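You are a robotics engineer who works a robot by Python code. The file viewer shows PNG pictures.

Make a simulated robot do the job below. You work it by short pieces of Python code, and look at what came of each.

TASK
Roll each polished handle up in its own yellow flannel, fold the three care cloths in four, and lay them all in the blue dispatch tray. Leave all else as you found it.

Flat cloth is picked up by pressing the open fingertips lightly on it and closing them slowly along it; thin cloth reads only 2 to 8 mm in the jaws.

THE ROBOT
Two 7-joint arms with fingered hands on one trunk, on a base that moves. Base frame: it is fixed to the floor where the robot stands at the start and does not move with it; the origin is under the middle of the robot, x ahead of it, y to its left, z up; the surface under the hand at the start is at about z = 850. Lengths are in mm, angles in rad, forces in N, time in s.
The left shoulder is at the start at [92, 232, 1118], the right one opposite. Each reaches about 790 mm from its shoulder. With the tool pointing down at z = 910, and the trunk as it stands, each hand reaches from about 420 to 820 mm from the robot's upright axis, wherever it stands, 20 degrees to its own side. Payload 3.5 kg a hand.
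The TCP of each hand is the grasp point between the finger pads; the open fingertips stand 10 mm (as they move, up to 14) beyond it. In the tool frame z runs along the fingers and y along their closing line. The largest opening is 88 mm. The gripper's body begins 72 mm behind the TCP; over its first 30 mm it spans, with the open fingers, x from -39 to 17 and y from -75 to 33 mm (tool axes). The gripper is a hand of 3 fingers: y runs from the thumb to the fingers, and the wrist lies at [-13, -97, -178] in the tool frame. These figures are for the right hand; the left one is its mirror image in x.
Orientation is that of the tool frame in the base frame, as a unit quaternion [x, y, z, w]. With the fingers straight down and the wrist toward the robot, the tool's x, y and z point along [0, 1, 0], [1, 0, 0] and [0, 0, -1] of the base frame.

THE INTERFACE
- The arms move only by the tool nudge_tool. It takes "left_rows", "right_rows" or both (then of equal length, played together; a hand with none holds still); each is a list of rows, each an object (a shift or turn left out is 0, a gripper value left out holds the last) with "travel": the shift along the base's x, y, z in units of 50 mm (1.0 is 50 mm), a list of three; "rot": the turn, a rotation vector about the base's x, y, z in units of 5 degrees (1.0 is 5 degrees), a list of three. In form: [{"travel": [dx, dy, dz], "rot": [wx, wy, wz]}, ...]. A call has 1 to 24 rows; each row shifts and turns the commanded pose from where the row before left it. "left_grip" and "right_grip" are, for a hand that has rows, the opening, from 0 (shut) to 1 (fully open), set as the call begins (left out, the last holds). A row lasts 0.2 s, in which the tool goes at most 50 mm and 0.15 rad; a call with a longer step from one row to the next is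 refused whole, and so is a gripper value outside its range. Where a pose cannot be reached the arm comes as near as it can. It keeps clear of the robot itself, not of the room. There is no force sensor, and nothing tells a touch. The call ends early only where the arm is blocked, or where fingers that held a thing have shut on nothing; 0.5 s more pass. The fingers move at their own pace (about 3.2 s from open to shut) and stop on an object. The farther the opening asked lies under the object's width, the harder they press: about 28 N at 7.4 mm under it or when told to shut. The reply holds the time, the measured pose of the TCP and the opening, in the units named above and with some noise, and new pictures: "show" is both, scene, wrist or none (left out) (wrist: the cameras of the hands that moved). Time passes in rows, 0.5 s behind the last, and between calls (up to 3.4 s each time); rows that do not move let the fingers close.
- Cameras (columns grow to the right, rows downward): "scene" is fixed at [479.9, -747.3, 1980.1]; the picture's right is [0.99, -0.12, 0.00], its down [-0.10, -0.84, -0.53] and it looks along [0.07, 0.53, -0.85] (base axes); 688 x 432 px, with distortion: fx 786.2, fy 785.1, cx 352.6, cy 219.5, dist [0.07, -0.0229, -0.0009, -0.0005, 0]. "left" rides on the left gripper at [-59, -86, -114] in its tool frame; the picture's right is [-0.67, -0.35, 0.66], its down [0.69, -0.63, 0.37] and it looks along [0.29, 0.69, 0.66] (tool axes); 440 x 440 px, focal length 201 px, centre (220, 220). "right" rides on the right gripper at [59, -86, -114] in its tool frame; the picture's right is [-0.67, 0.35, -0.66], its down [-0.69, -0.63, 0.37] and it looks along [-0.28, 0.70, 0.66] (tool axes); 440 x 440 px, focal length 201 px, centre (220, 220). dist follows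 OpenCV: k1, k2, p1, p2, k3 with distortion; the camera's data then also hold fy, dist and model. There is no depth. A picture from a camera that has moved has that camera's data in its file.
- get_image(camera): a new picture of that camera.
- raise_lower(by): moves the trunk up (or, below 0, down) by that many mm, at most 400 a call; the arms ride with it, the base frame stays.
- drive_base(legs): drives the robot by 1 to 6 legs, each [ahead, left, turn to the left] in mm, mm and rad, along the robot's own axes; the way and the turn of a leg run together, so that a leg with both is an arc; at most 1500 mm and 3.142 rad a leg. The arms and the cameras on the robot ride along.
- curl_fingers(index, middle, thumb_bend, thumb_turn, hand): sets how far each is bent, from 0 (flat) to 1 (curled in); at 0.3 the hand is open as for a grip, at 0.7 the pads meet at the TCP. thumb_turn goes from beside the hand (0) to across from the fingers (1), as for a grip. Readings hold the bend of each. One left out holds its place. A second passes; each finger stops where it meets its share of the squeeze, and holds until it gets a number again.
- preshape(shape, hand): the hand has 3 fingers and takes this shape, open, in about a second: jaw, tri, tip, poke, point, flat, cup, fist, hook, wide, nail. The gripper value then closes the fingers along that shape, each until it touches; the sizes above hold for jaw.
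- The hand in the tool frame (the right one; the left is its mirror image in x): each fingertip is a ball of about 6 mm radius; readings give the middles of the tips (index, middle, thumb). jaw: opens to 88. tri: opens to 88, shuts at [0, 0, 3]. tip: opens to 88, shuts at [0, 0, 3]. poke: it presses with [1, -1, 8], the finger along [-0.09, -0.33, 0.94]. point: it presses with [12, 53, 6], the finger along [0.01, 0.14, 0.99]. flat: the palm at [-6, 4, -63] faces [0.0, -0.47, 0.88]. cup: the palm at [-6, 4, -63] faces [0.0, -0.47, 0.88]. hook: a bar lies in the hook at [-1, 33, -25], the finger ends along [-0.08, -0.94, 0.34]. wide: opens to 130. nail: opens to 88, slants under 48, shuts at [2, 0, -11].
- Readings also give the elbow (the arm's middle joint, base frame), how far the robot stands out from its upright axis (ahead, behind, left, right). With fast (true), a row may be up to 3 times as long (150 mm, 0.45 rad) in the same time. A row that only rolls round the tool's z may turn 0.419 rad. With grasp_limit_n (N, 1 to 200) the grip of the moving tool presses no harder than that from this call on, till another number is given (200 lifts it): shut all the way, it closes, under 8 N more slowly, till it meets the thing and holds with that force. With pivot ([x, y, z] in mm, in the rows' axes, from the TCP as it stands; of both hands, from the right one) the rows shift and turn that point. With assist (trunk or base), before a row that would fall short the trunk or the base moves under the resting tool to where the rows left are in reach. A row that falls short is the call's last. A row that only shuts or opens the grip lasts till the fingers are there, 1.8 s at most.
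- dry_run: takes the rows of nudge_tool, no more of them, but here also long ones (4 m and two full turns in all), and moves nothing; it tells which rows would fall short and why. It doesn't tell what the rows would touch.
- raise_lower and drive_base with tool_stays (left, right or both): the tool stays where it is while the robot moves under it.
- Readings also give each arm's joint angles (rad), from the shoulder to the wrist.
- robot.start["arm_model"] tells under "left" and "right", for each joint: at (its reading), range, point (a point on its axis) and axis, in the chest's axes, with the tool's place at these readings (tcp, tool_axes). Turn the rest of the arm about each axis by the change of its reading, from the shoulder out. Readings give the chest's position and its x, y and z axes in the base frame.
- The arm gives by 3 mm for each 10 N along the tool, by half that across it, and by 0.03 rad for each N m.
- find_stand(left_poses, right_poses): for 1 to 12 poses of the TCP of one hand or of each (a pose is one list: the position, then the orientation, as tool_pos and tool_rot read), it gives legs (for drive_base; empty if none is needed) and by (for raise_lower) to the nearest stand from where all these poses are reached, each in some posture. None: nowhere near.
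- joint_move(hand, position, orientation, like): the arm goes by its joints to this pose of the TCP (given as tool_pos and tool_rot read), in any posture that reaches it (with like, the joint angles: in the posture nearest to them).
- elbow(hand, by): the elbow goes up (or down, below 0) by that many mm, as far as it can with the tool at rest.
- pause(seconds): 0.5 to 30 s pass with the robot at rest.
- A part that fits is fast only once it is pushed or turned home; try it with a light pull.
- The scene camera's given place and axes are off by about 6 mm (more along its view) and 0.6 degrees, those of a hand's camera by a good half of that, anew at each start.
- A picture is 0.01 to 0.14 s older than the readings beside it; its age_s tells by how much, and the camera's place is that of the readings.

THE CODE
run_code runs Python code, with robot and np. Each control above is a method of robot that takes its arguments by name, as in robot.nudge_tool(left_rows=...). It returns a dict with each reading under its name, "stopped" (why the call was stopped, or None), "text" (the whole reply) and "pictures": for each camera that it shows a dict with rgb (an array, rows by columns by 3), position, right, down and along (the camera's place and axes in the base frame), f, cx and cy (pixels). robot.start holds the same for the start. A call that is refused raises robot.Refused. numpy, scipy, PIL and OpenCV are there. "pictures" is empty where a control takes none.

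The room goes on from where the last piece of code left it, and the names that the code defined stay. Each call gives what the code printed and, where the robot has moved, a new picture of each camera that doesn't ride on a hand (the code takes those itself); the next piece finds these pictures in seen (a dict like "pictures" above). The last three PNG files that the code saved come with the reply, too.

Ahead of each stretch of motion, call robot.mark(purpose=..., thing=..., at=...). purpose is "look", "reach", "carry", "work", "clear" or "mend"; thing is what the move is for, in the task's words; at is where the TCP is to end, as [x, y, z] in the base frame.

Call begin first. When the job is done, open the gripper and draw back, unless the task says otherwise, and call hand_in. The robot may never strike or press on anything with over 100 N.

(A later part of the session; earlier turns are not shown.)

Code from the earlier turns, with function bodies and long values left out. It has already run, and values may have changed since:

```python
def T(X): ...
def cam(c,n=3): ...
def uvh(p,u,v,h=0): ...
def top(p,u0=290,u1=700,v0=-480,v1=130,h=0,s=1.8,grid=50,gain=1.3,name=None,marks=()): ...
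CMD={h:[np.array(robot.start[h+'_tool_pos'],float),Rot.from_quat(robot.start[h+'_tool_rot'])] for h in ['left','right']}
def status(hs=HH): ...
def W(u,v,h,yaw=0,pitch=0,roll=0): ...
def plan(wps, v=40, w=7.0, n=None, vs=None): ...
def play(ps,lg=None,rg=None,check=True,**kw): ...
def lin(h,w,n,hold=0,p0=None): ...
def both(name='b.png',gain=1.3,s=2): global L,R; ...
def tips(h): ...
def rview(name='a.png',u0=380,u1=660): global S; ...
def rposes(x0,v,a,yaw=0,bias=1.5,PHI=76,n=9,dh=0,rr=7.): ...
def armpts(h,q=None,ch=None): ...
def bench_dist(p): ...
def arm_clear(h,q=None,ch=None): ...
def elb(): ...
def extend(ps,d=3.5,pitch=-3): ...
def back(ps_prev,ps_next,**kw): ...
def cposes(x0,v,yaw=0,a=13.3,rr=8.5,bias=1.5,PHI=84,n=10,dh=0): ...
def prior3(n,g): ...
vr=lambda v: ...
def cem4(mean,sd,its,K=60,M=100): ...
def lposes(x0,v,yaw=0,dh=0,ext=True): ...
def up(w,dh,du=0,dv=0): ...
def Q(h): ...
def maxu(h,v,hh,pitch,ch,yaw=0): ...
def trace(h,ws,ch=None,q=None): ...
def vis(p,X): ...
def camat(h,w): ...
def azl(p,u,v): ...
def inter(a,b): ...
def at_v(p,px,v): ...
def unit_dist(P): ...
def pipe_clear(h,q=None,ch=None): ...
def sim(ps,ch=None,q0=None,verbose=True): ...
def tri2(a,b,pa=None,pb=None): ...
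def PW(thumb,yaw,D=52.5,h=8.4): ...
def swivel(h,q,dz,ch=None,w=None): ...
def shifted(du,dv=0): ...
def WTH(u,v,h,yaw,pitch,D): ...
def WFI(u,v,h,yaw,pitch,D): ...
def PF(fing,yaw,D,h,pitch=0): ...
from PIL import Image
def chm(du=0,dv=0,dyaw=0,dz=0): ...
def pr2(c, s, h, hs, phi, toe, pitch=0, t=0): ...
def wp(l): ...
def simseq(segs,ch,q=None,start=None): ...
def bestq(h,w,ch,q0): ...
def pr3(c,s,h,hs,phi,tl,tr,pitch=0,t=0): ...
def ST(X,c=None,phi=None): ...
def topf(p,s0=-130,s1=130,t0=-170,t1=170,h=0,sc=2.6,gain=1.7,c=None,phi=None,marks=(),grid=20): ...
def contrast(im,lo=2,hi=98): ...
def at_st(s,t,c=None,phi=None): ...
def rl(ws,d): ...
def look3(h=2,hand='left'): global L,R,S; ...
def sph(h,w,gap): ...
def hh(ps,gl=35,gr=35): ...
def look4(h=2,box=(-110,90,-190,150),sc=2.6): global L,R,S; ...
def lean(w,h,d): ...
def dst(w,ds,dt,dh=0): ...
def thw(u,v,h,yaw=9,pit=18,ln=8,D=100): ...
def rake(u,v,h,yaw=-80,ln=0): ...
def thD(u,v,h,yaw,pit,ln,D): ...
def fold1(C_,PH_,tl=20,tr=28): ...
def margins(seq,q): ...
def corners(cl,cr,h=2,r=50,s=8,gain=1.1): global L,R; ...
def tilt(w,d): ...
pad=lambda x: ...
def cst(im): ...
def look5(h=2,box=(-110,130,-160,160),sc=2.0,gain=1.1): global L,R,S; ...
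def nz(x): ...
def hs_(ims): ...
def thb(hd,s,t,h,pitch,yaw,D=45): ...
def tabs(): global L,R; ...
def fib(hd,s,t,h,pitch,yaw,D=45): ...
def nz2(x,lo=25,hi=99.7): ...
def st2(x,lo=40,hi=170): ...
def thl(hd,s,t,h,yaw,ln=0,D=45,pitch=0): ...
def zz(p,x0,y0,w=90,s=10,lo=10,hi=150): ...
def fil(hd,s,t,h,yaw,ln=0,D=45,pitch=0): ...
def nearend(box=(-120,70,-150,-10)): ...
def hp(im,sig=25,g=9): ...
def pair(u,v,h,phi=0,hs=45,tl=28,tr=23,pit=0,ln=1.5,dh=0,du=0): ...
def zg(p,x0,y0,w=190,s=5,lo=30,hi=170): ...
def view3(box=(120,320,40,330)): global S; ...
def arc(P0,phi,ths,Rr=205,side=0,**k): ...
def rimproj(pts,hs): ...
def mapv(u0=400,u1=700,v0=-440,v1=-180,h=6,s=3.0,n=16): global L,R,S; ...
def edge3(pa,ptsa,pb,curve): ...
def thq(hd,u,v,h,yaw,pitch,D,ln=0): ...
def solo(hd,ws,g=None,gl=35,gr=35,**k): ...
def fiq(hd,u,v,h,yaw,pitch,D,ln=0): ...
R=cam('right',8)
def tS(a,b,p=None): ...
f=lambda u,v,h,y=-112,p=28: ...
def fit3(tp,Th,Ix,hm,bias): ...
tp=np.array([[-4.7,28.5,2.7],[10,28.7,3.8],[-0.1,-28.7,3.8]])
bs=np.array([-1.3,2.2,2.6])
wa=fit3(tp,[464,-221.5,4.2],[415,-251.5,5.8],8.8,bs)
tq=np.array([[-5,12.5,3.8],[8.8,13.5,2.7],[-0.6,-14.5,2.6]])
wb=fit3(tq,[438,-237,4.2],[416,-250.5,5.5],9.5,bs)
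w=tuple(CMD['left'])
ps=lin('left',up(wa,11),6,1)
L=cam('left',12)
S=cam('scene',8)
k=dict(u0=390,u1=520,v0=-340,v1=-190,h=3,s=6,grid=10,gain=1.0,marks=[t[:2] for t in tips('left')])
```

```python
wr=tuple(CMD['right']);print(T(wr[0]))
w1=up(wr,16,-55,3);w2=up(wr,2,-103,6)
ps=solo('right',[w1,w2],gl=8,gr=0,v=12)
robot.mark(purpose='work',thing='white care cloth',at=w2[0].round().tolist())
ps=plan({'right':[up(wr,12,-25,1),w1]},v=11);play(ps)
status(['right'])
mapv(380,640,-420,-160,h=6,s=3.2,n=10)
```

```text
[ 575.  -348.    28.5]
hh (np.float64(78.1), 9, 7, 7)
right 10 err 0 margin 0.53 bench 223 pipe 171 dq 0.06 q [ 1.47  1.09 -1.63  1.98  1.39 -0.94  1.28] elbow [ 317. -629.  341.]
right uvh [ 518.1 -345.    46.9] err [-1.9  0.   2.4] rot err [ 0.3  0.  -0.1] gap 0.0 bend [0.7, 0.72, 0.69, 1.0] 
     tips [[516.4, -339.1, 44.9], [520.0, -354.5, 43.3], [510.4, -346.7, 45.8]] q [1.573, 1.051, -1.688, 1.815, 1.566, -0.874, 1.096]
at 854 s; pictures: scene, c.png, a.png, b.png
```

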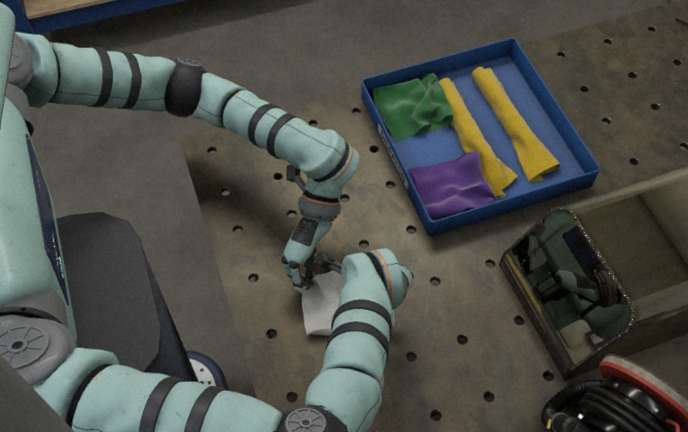

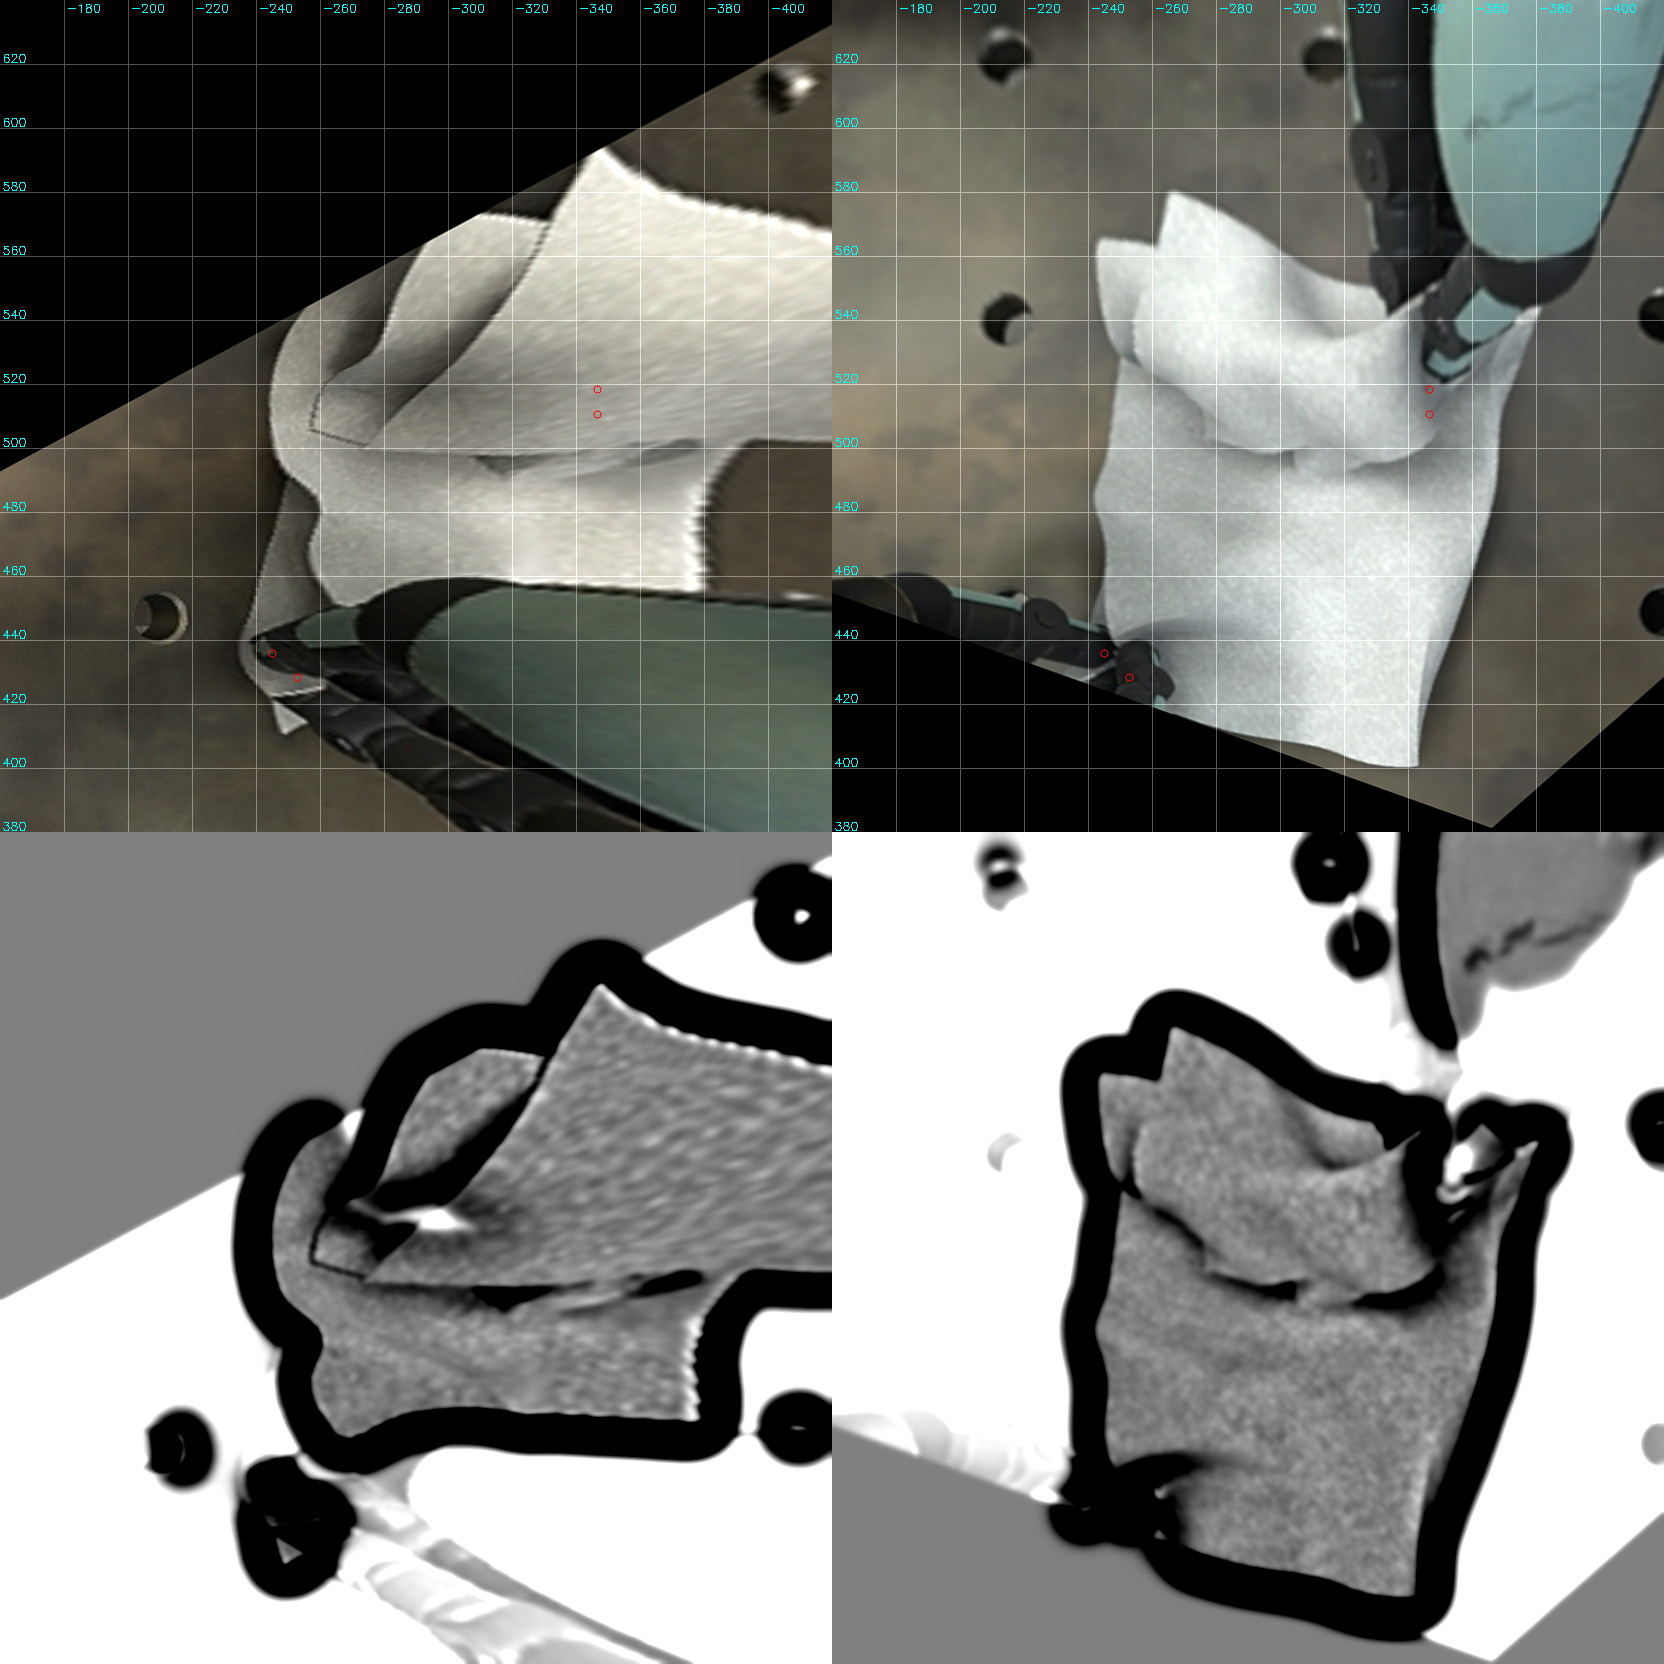

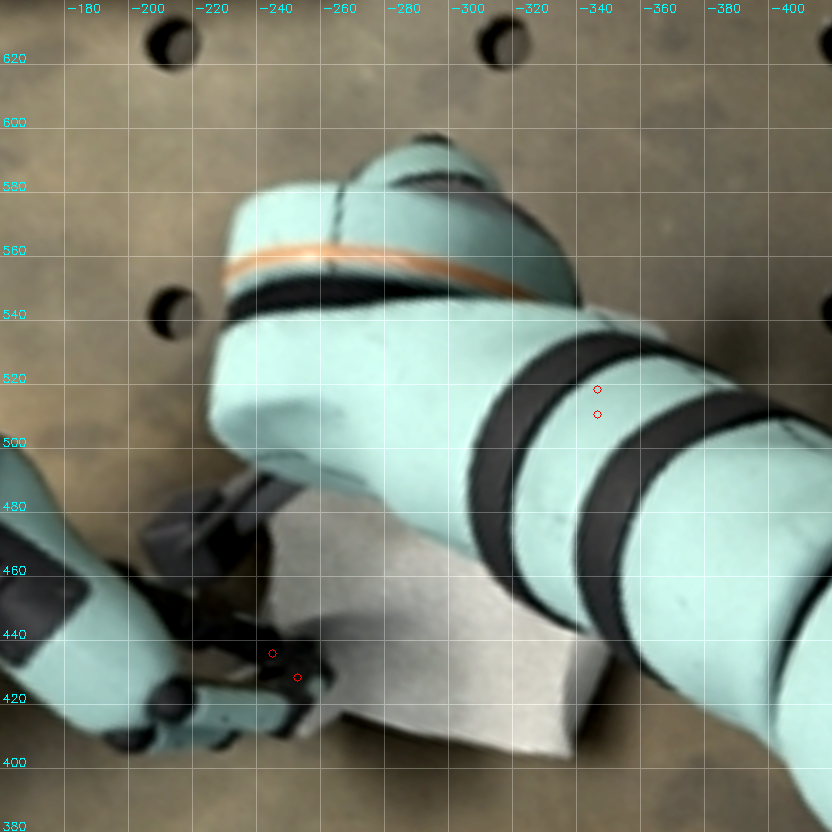

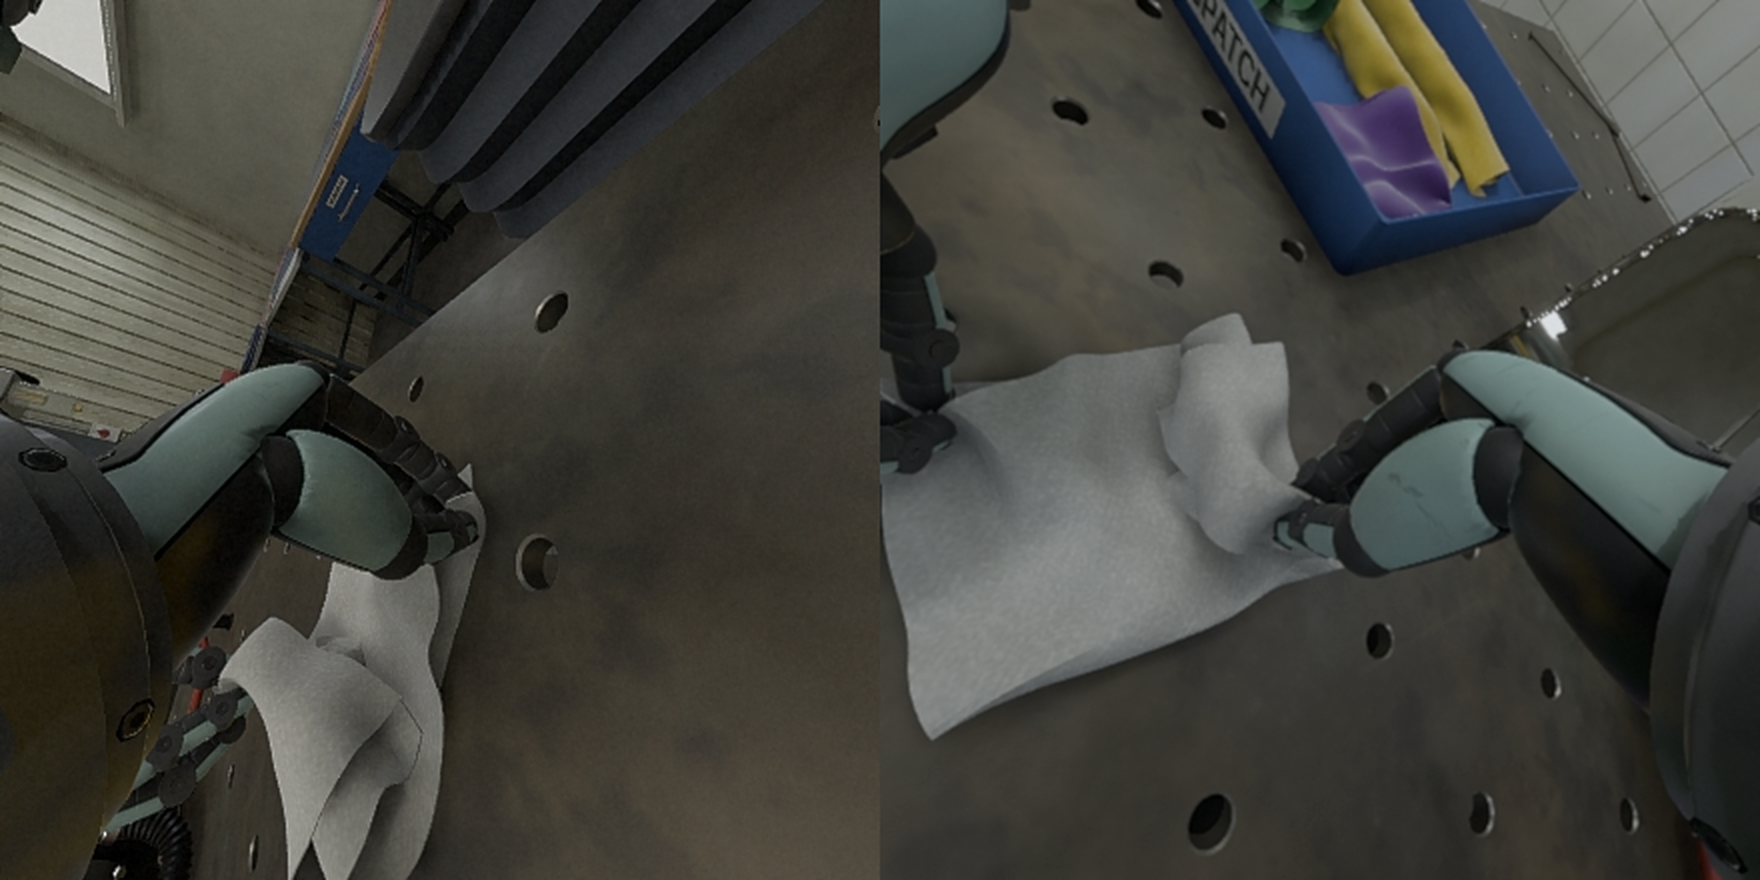

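```python
w=tuple(CMD['left'])
w1=W(452,-238,52,-105,8)
robot.mark(purpose='clear',thing='white care cloth',at=w1[0].round().tolist())
play({'left':lin('left',up(w,6),2)},check=False)
ps=solo('left',[up(w,10),up(w,26,2,2),w1],gl=25,gr=0,vs=[3,8,14],w=7)
play(ps,lg=24)
status(['left'])
mapv(380,640,-420,-160,h=6,s=3.2,n=10)
```

```text
hh (np.float64(64.6), 10, 6, 0)
left 11 err 0 margin 0.66 bench 153 pipe 632 dq 0.12 q [ 1.03  0.48 -0.85  1.56  1.98 -1.43 -0.42] elbow [333. 109. 174.]
left uvh [ 452.9 -237.8   52.2] err [0.9 0.2 0.2] rot err [-0.1  0.   0.1] gap 24.5 bend [0.59, 0.59, 0.58, 1.0] 
     tips [[443.4, -254.9, 51.4], [457.4, -258.1, 51.2], [457.8, -220.0, 47.4]] q [1.042, 0.503, -0.873, 1.578, 1.984, -1.405, -0.421]
at 857 s; pictures: scene, c.png, a.png, b.png
```

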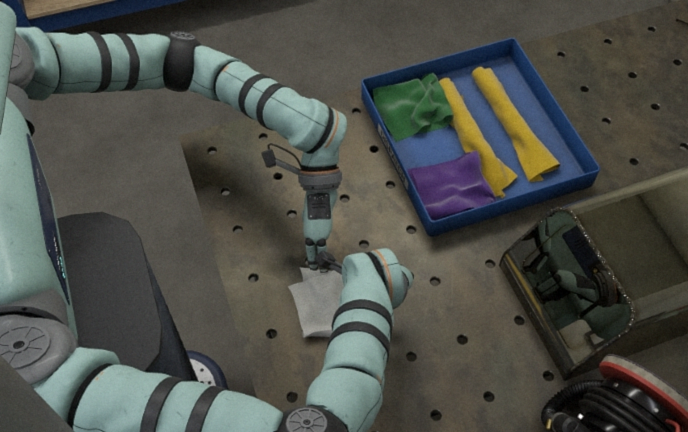

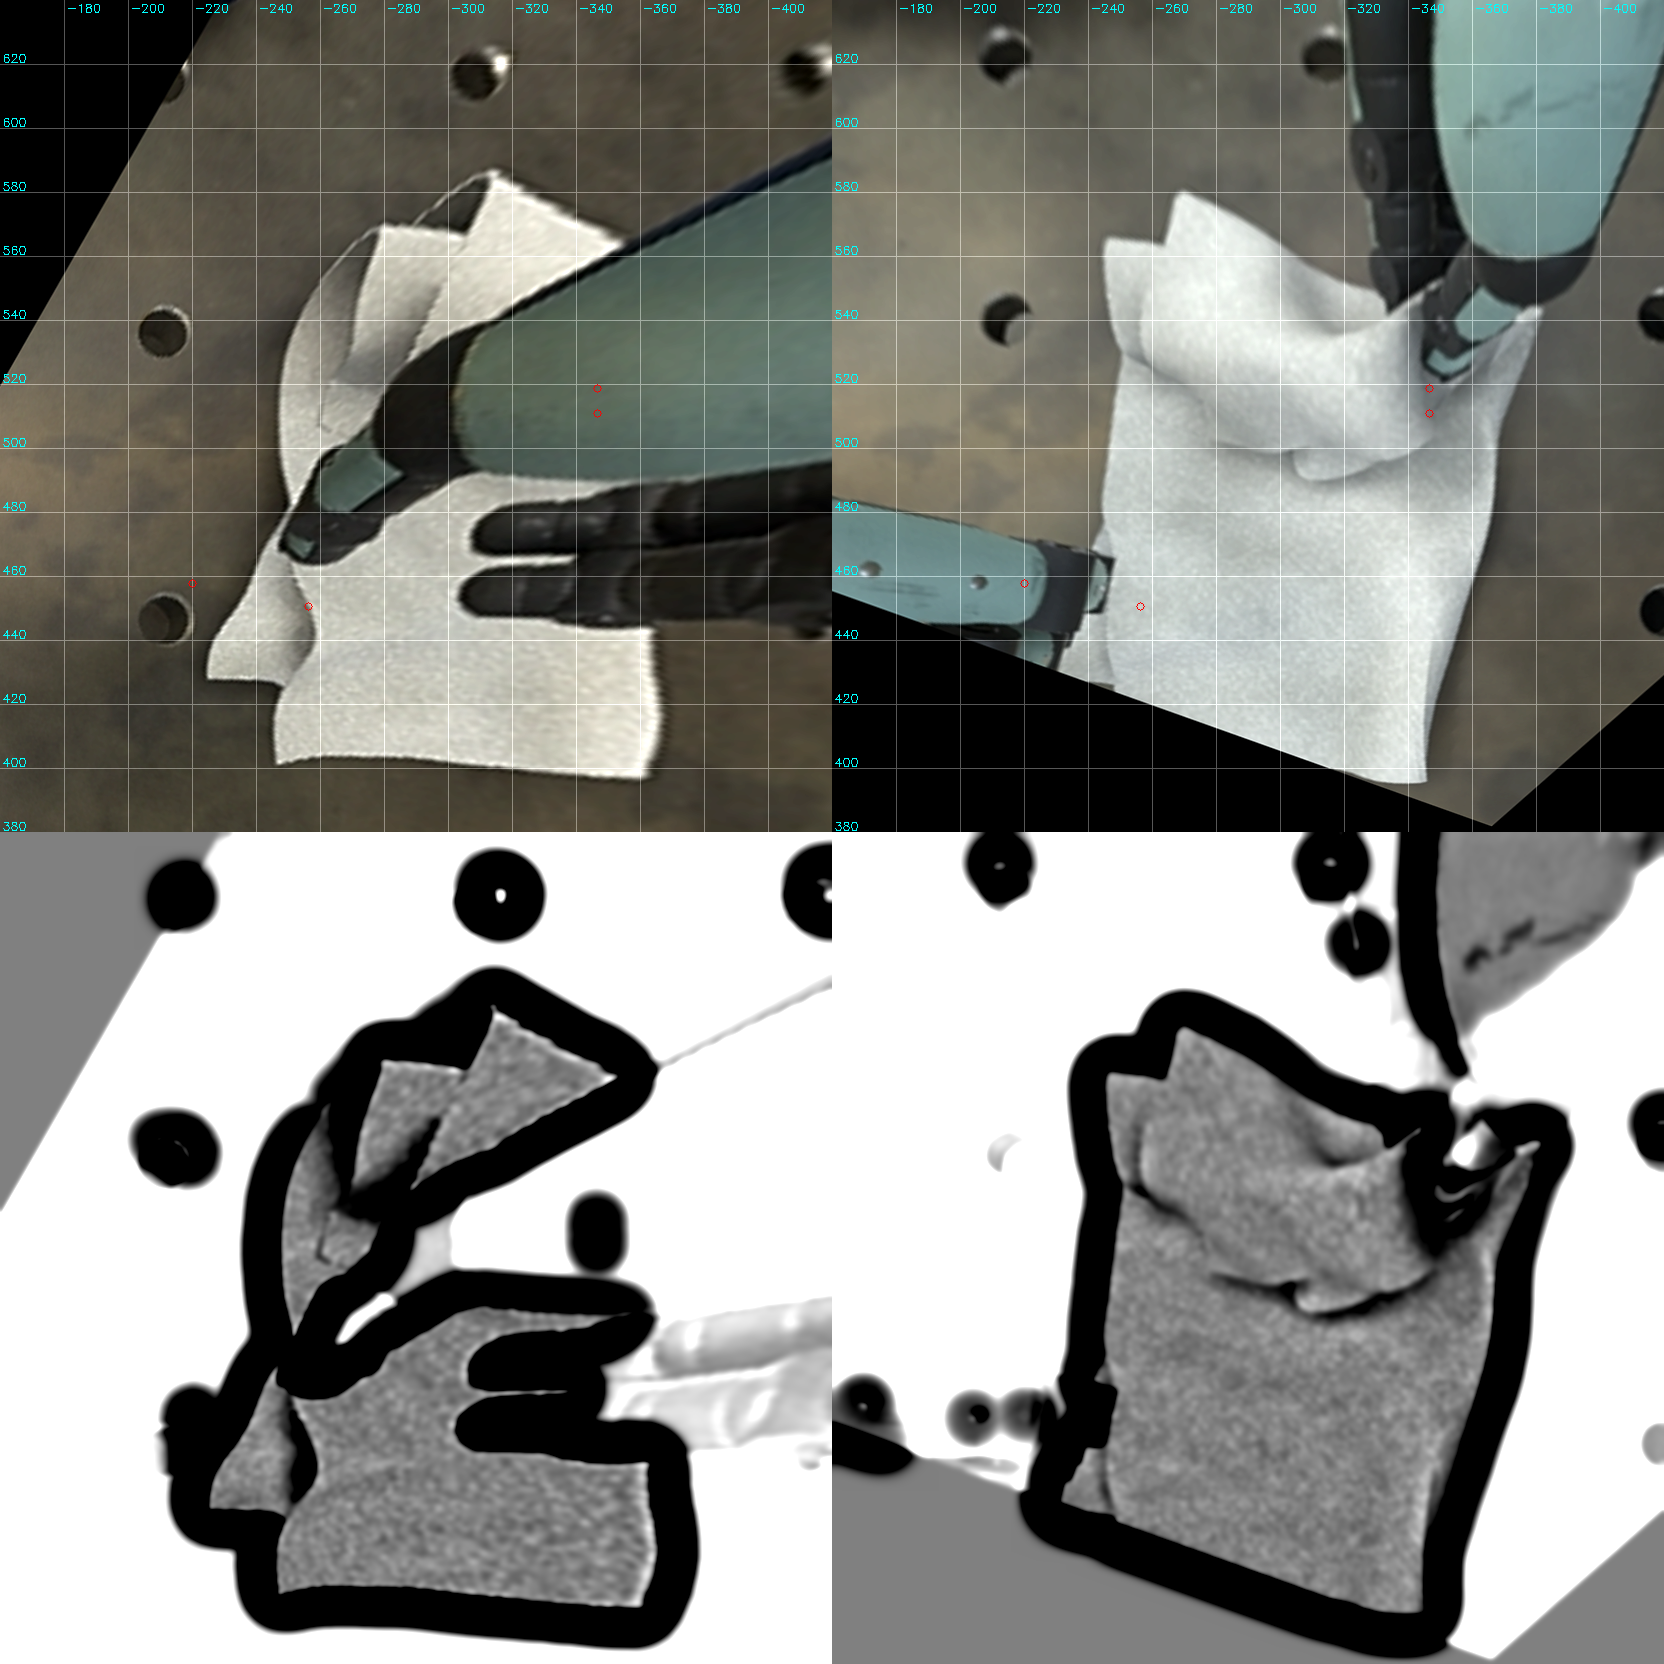

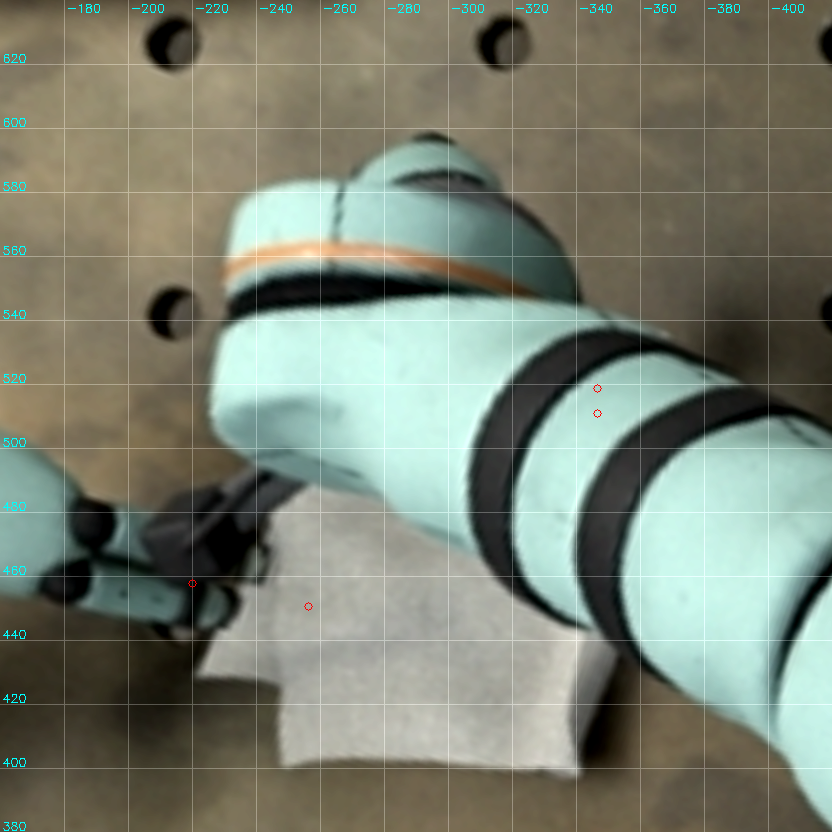

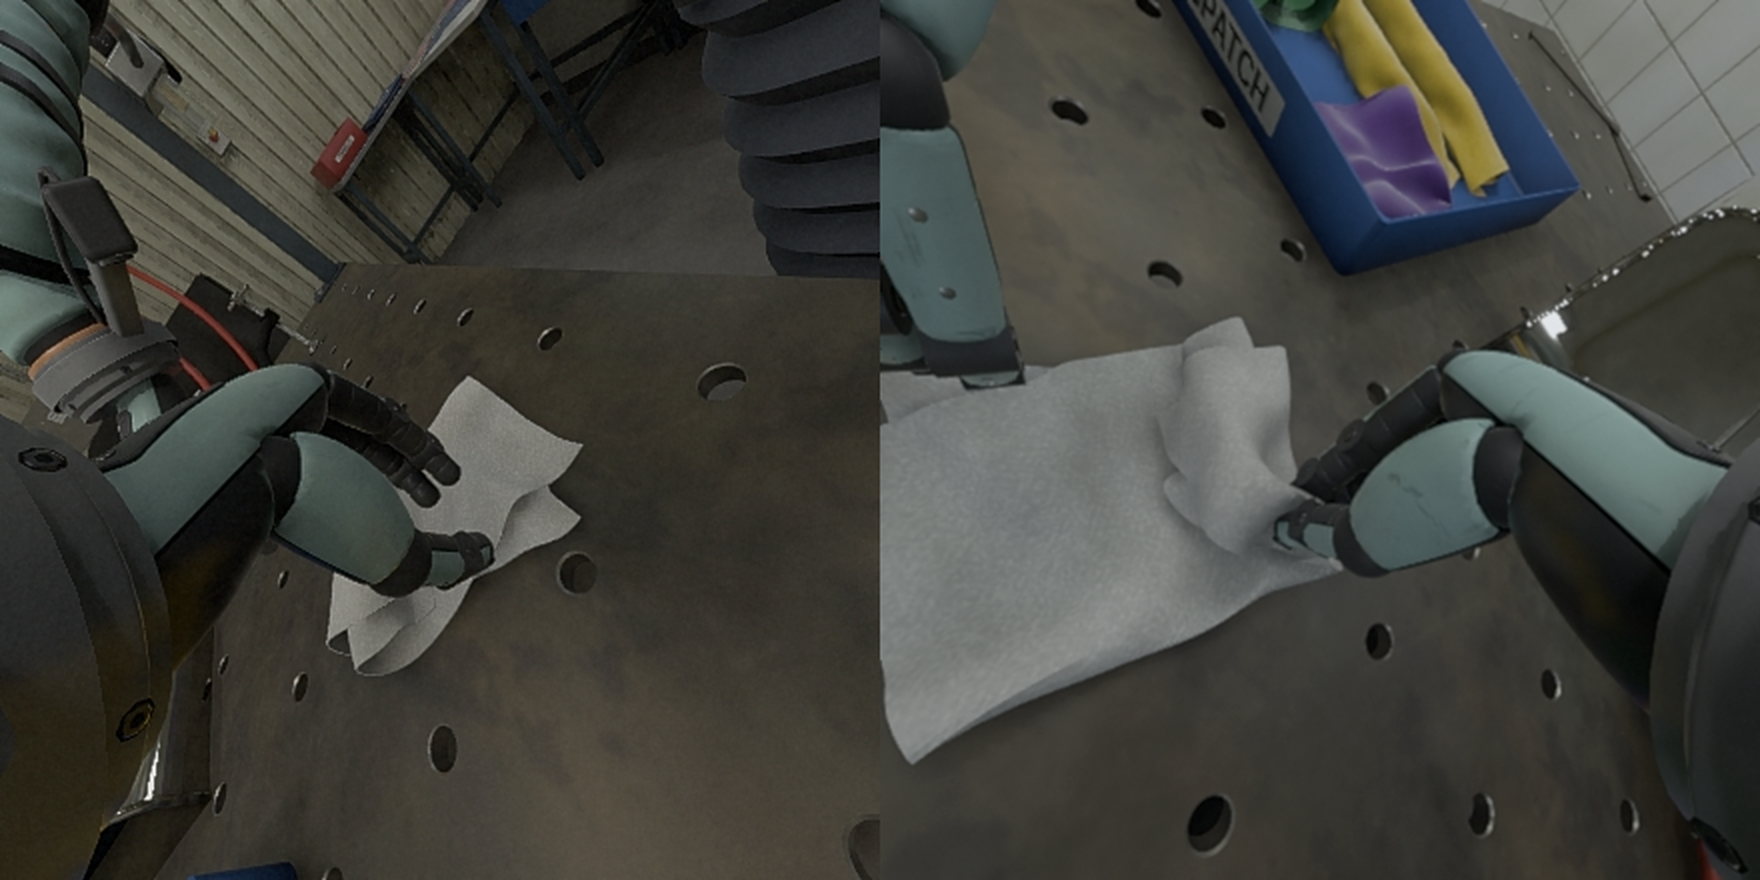

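```python
L=cam('left',20);R=cam('right',20)
Image.fromarray(hs_([zg(L,155,270,90,10,10,150),zg(R,125,145,140,7,40,170)])).save('a.png')
print(tri2((178,334),(180.5,158.5)),tri2((165,326),(202,174)))
print('B',uvh(L,217.5,305,8),'Lcam',T(L['position']),'Rcam',T(R['position']))
```

```text
(array([ 550.3, -257. ,   27. ]), 1.9) (array([ 562. , -277.7,   28.4]), 1.4)
B [ 506.99 -255.64    8.  ] Lcam [ 423.89 -123.49  152.97] Rcam [ 452.82 -327.79  180.58]
at 857 s; pictures: a.png
```

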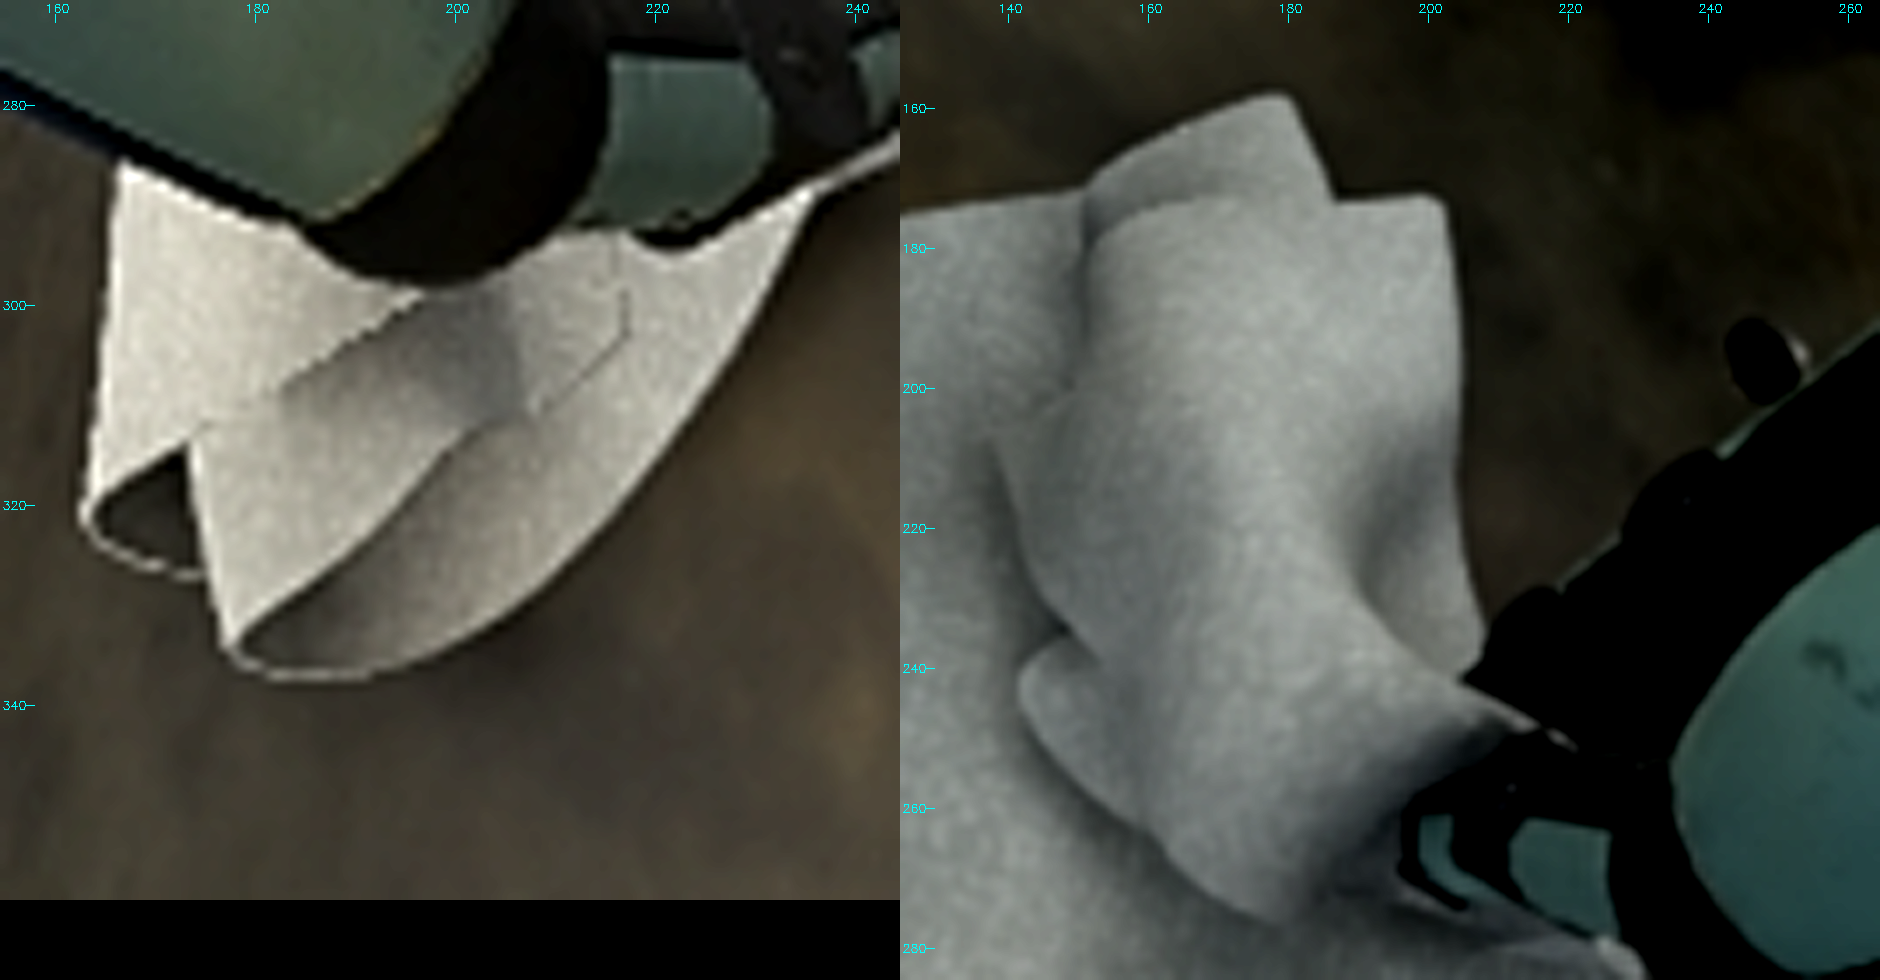

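```python
print('inner',edge3(L,[(180,332.5),(186,328),(192,323.5),(197,318),(202,313)],R,np.array([(180,158.5),(172,160),(165,163),(157,167),(152,171.5),(151,178),(150,190)])))
print('outer',edge3(L,[(164,320),(168,316.5),(174,312.5),(182,309),(190,303),(196,299)],R,np.array([(202,173),(187,173.5),(170,172.5),(160,175),(153,180),(151,190),(149,201),(138,207)])))
print('L2',edge3(L,[(222,314),(228,303),(234,290)],R,np.array([(151,171.5),(125,175),(90,182)])))
for p in [(185,337),(193,336.5),(200,334),(207,330),(213,324),(222,314)]: print(p,[uvh(L,*p,h).round().tolist() for h in (5,10,15,20)])
```

```text
inner [([545.0, -255.0, 27.0], 0.0), ([538.0, -255.0, 24.0], 0.0), ([532.0, -255.0, 22.0], 0.0), ([527.0, -256.0, 19.0], 0.0), ([523.0, -261.0, 13.0], 0.0)]
outer [([553.0, -276.0, 34.0], 0.0), ([547.0, -275.0, 34.0], 0.1), ([538.0, -271.0, 34.0], 0.1), ([529.0, -267.0, 32.0], 0.1), ([521.0, -267.0, 28.0], 0.0), ([517.0, -270.0, 22.0], 0.0)]
L2 [([509.0, -247.0, 5.0], 0.1), ([497.0, -247.0, 8.0], 0.1), ([482.0, -247.0, 11.0], 0.1)]
(185, 337) [[561.0, -268.0, 5.0], [556.0, -263.0, 10.0], [552.0, -258.0, 15.0], [547.0, -253.0, 20.0]]
(193, 336.5) [[551.0, -260.0, 5.0], [547.0, -255.0, 10.0], [542.0, -250.0, 15.0], [538.0, -246.0, 20.0]]
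(200, 334) [[542.0, -254.0, 5.0], [538.0, -250.0, 10.0], [534.0, -245.0, 15.0], [530.0, -241.0, 20.0]]
(207, 330) [[532.0, -250.0, 5.0], [528.0, -246.0, 10.0], [525.0, -242.0, 15.0], [521.0, -237.0, 20.0]]
(213, 324) [[523.0, -249.0, 5.0], [520.0, -244.0, 10.0], [516.0, -240.0, 15.0], [513.0, -236.0, 20.0]]
(222, 314) [[509.0, -247.0, 5.0], [506.0, -243.0, 10.0], [503.0, -239.0, 15.0], [501.0, -235.0, 20.0]]
at 857 s; pictures: none, as the robot has not moved
```

```python
D=45
g=lambda u,v,h,y=-96,p=41: thq('left',u,v,h,y,p,D)
wA=[g(492,-226,36,-100,26),g(530,-236,17.5)]
ps=solo('left',wA+[g(530,-276,18),g(500,-270,34),g(446,-250,18)],gl=32,gr=0,vs=[18,14,10,12,12],w=6.5)
print(T(wA[-1][0]+wA[-1][1].apply([-59,-86,-114])),T(wA[-1][0]+wA[-1][1].apply([13,-97,-178])))
```

```text
hh (np.float64(9.1), 10, 7, 7)
left 19 err 0 margin 0.54 bench 64 pipe 661 dq 0.13 q [ 0.61  0.25 -0.49  1.47  2.05 -1.31 -0.87] elbow [241.  79.  71.]
[ 486.5  -107.75   60.94] [563.36 -65.27 102.02]
at 857 s; pictures: none, as the robot has not moved
```

```python
for (y,p,y2,p2) in [(-102,38,-108,28),(-106,40,-112,30),(-100,36,-105,25)]:
    ps=solo('left',[g(492,-226,36,-103,26),g(530,-236,17.5,y,p),g(530,-276,18,y,p),g(500,-270,34,y,p-4),g(446,-250,18,y2,p2)],gl=32,gr=0,vs=[18,14,10,12,12],w=6.5)
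    w=g(530,-276,18,y,p);print(T(w[0]+w[1].apply([0,D/2,3])).round())
print([uvh(R,*p,h).round().tolist() for p in [(185,215),(190,232),(195,240)] for h in (30,40,50)])
```

```text
hh (np.float64(7.6), 10, 7, 7)
left 19 err 0 margin 0.51 bench 101 pipe 661 dq 0.16 q [ 0.8   0.27 -0.6   1.38  2.08 -1.51 -0.75] elbow [287.  70. 106.]
[ 525. -313.   42.]
hh (np.float64(9.5), 10, 7, 7)
left 19 err 0 margin 0.41 bench 99 pipe 661 dq 0.22 q [ 0.81  0.23 -0.55  1.31  2.16 -1.63 -0.79] elbow [289.  58. 106.]
[ 523. -311.   44.]
hh (np.float64(6.3), 10, 7, 7)
left 19 err 0 margin 0.54 bench 106 pipe 657 dq 0.13 q [ 0.81  0.3  -0.64  1.44  2.01 -1.43 -0.69] elbow [289.  78. 109.]
[ 526. -314.   41.]
[[526.0, -306.0, 30.0], [521.0, -307.0, 40.0], [517.0, -308.0, 50.0], [523.0, -320.0, 30.0], [518.0, -320.0, 40.0], [513.0, -321.0, 50.0], [523.0, -328.0, 30.0], [518.0, -328.0, 40.0], [514.0, -328.0, 50.0]]
at 857 s; pictures: none, as the robot has not moved
```

```python
D=43
g=lambda u,v,h,y=-102,p=41: thq('left',u,v,h,y,p,D)
w1=g(531,-238,18)
robot.mark(purpose='reach',thing='white care cloth',at=g(530,-274,20)[0].round().tolist())
ps=solo('left',[g(496,-224,38,-103,26),w1],gl=30,gr=0,vs=[18,14],w=6.5);play(ps,lg=30)
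status(['left'])
L=cam('left',12);R=cam('right',10)
Image.fromarray(hs_([zz(L,170,200,130,7,5,150),zg(R,110,110,160,6,30,170)])).save('a.png')
```

```text
hh (np.float64(48.2), 6, 7, 7)
left 7 err 0 margin 0.47 bench 102 pipe 661 dq 0.15 q [ 0.96  0.2  -0.48  0.84  2.39 -1.57 -1.1 ] elbow [320.  41. 140.]
left uvh [ 530.5 -254.4   31.2] err [ 0.4 -0.5  0. ] rot err [0.1 0.1 0.1] gap 29.9 bend [0.56, 0.57, 0.56, 1.0] 
     tips [[521.7, -271.2, 42.7], [534.8, -273.9, 42.9], [534.0, -239.3, 15.4]] q [0.958, 0.236, -0.536, 0.88, 2.431, -1.525, -1.112]
at 859 s; pictures: scene, a.png
```

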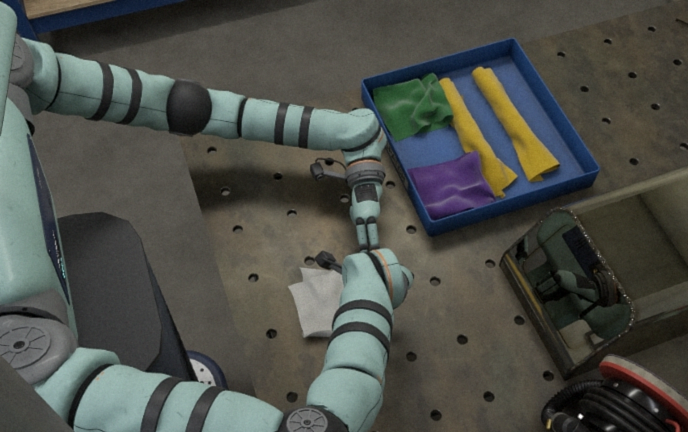

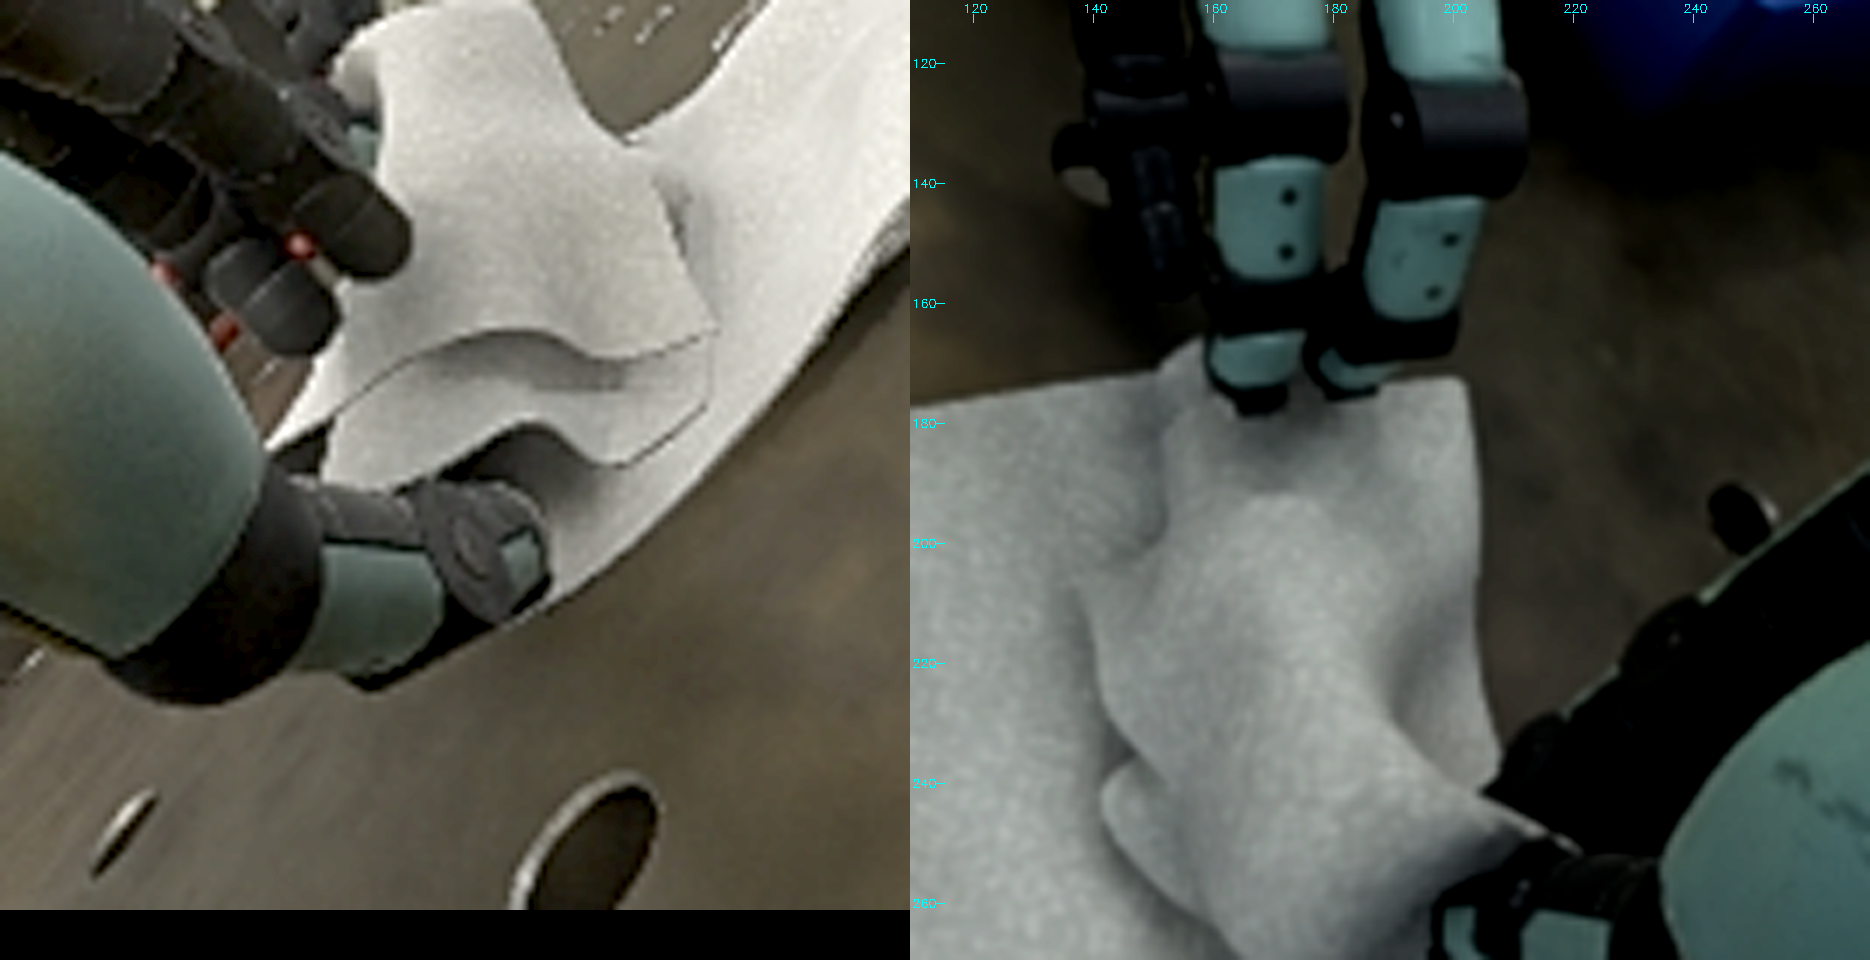

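```python
w=tuple(CMD['left'])
ps=lin('left',up(w,1,-2,-16),3);ps+=lin('left',up(w,5,-4,-32),3,1,p0=ps[-1])
print(hh({'left':ps,'right':[tuple(CMD['right'])]*len(ps)},30,0))
play({'left':ps})
status(['left'])
L=cam('left',12);R=cam('right',10)
Image.fromarray(hs_([zz(L,170,200,130,7,5,150),zg(R,110,130,160,6,30,170)])).save('a.png')
```

```text
(np.float64(16.8), 5, 7, 7)
left uvh [ 526.6 -286.1   36.3] err [ 0.5 -0.2  0.1] rot err [0.2 0.1 0.1] gap 29.9 bend [0.56, 0.57, 0.56, 1.0] 
     tips [[517.8, -302.9, 47.7], [530.9, -305.7, 48.0], [530.0, -271.0, 20.5]] q [0.983, 0.182, -0.548, 0.871, 2.381, -1.466, -1.108]
at 861 s; pictures: scene, a.png
```

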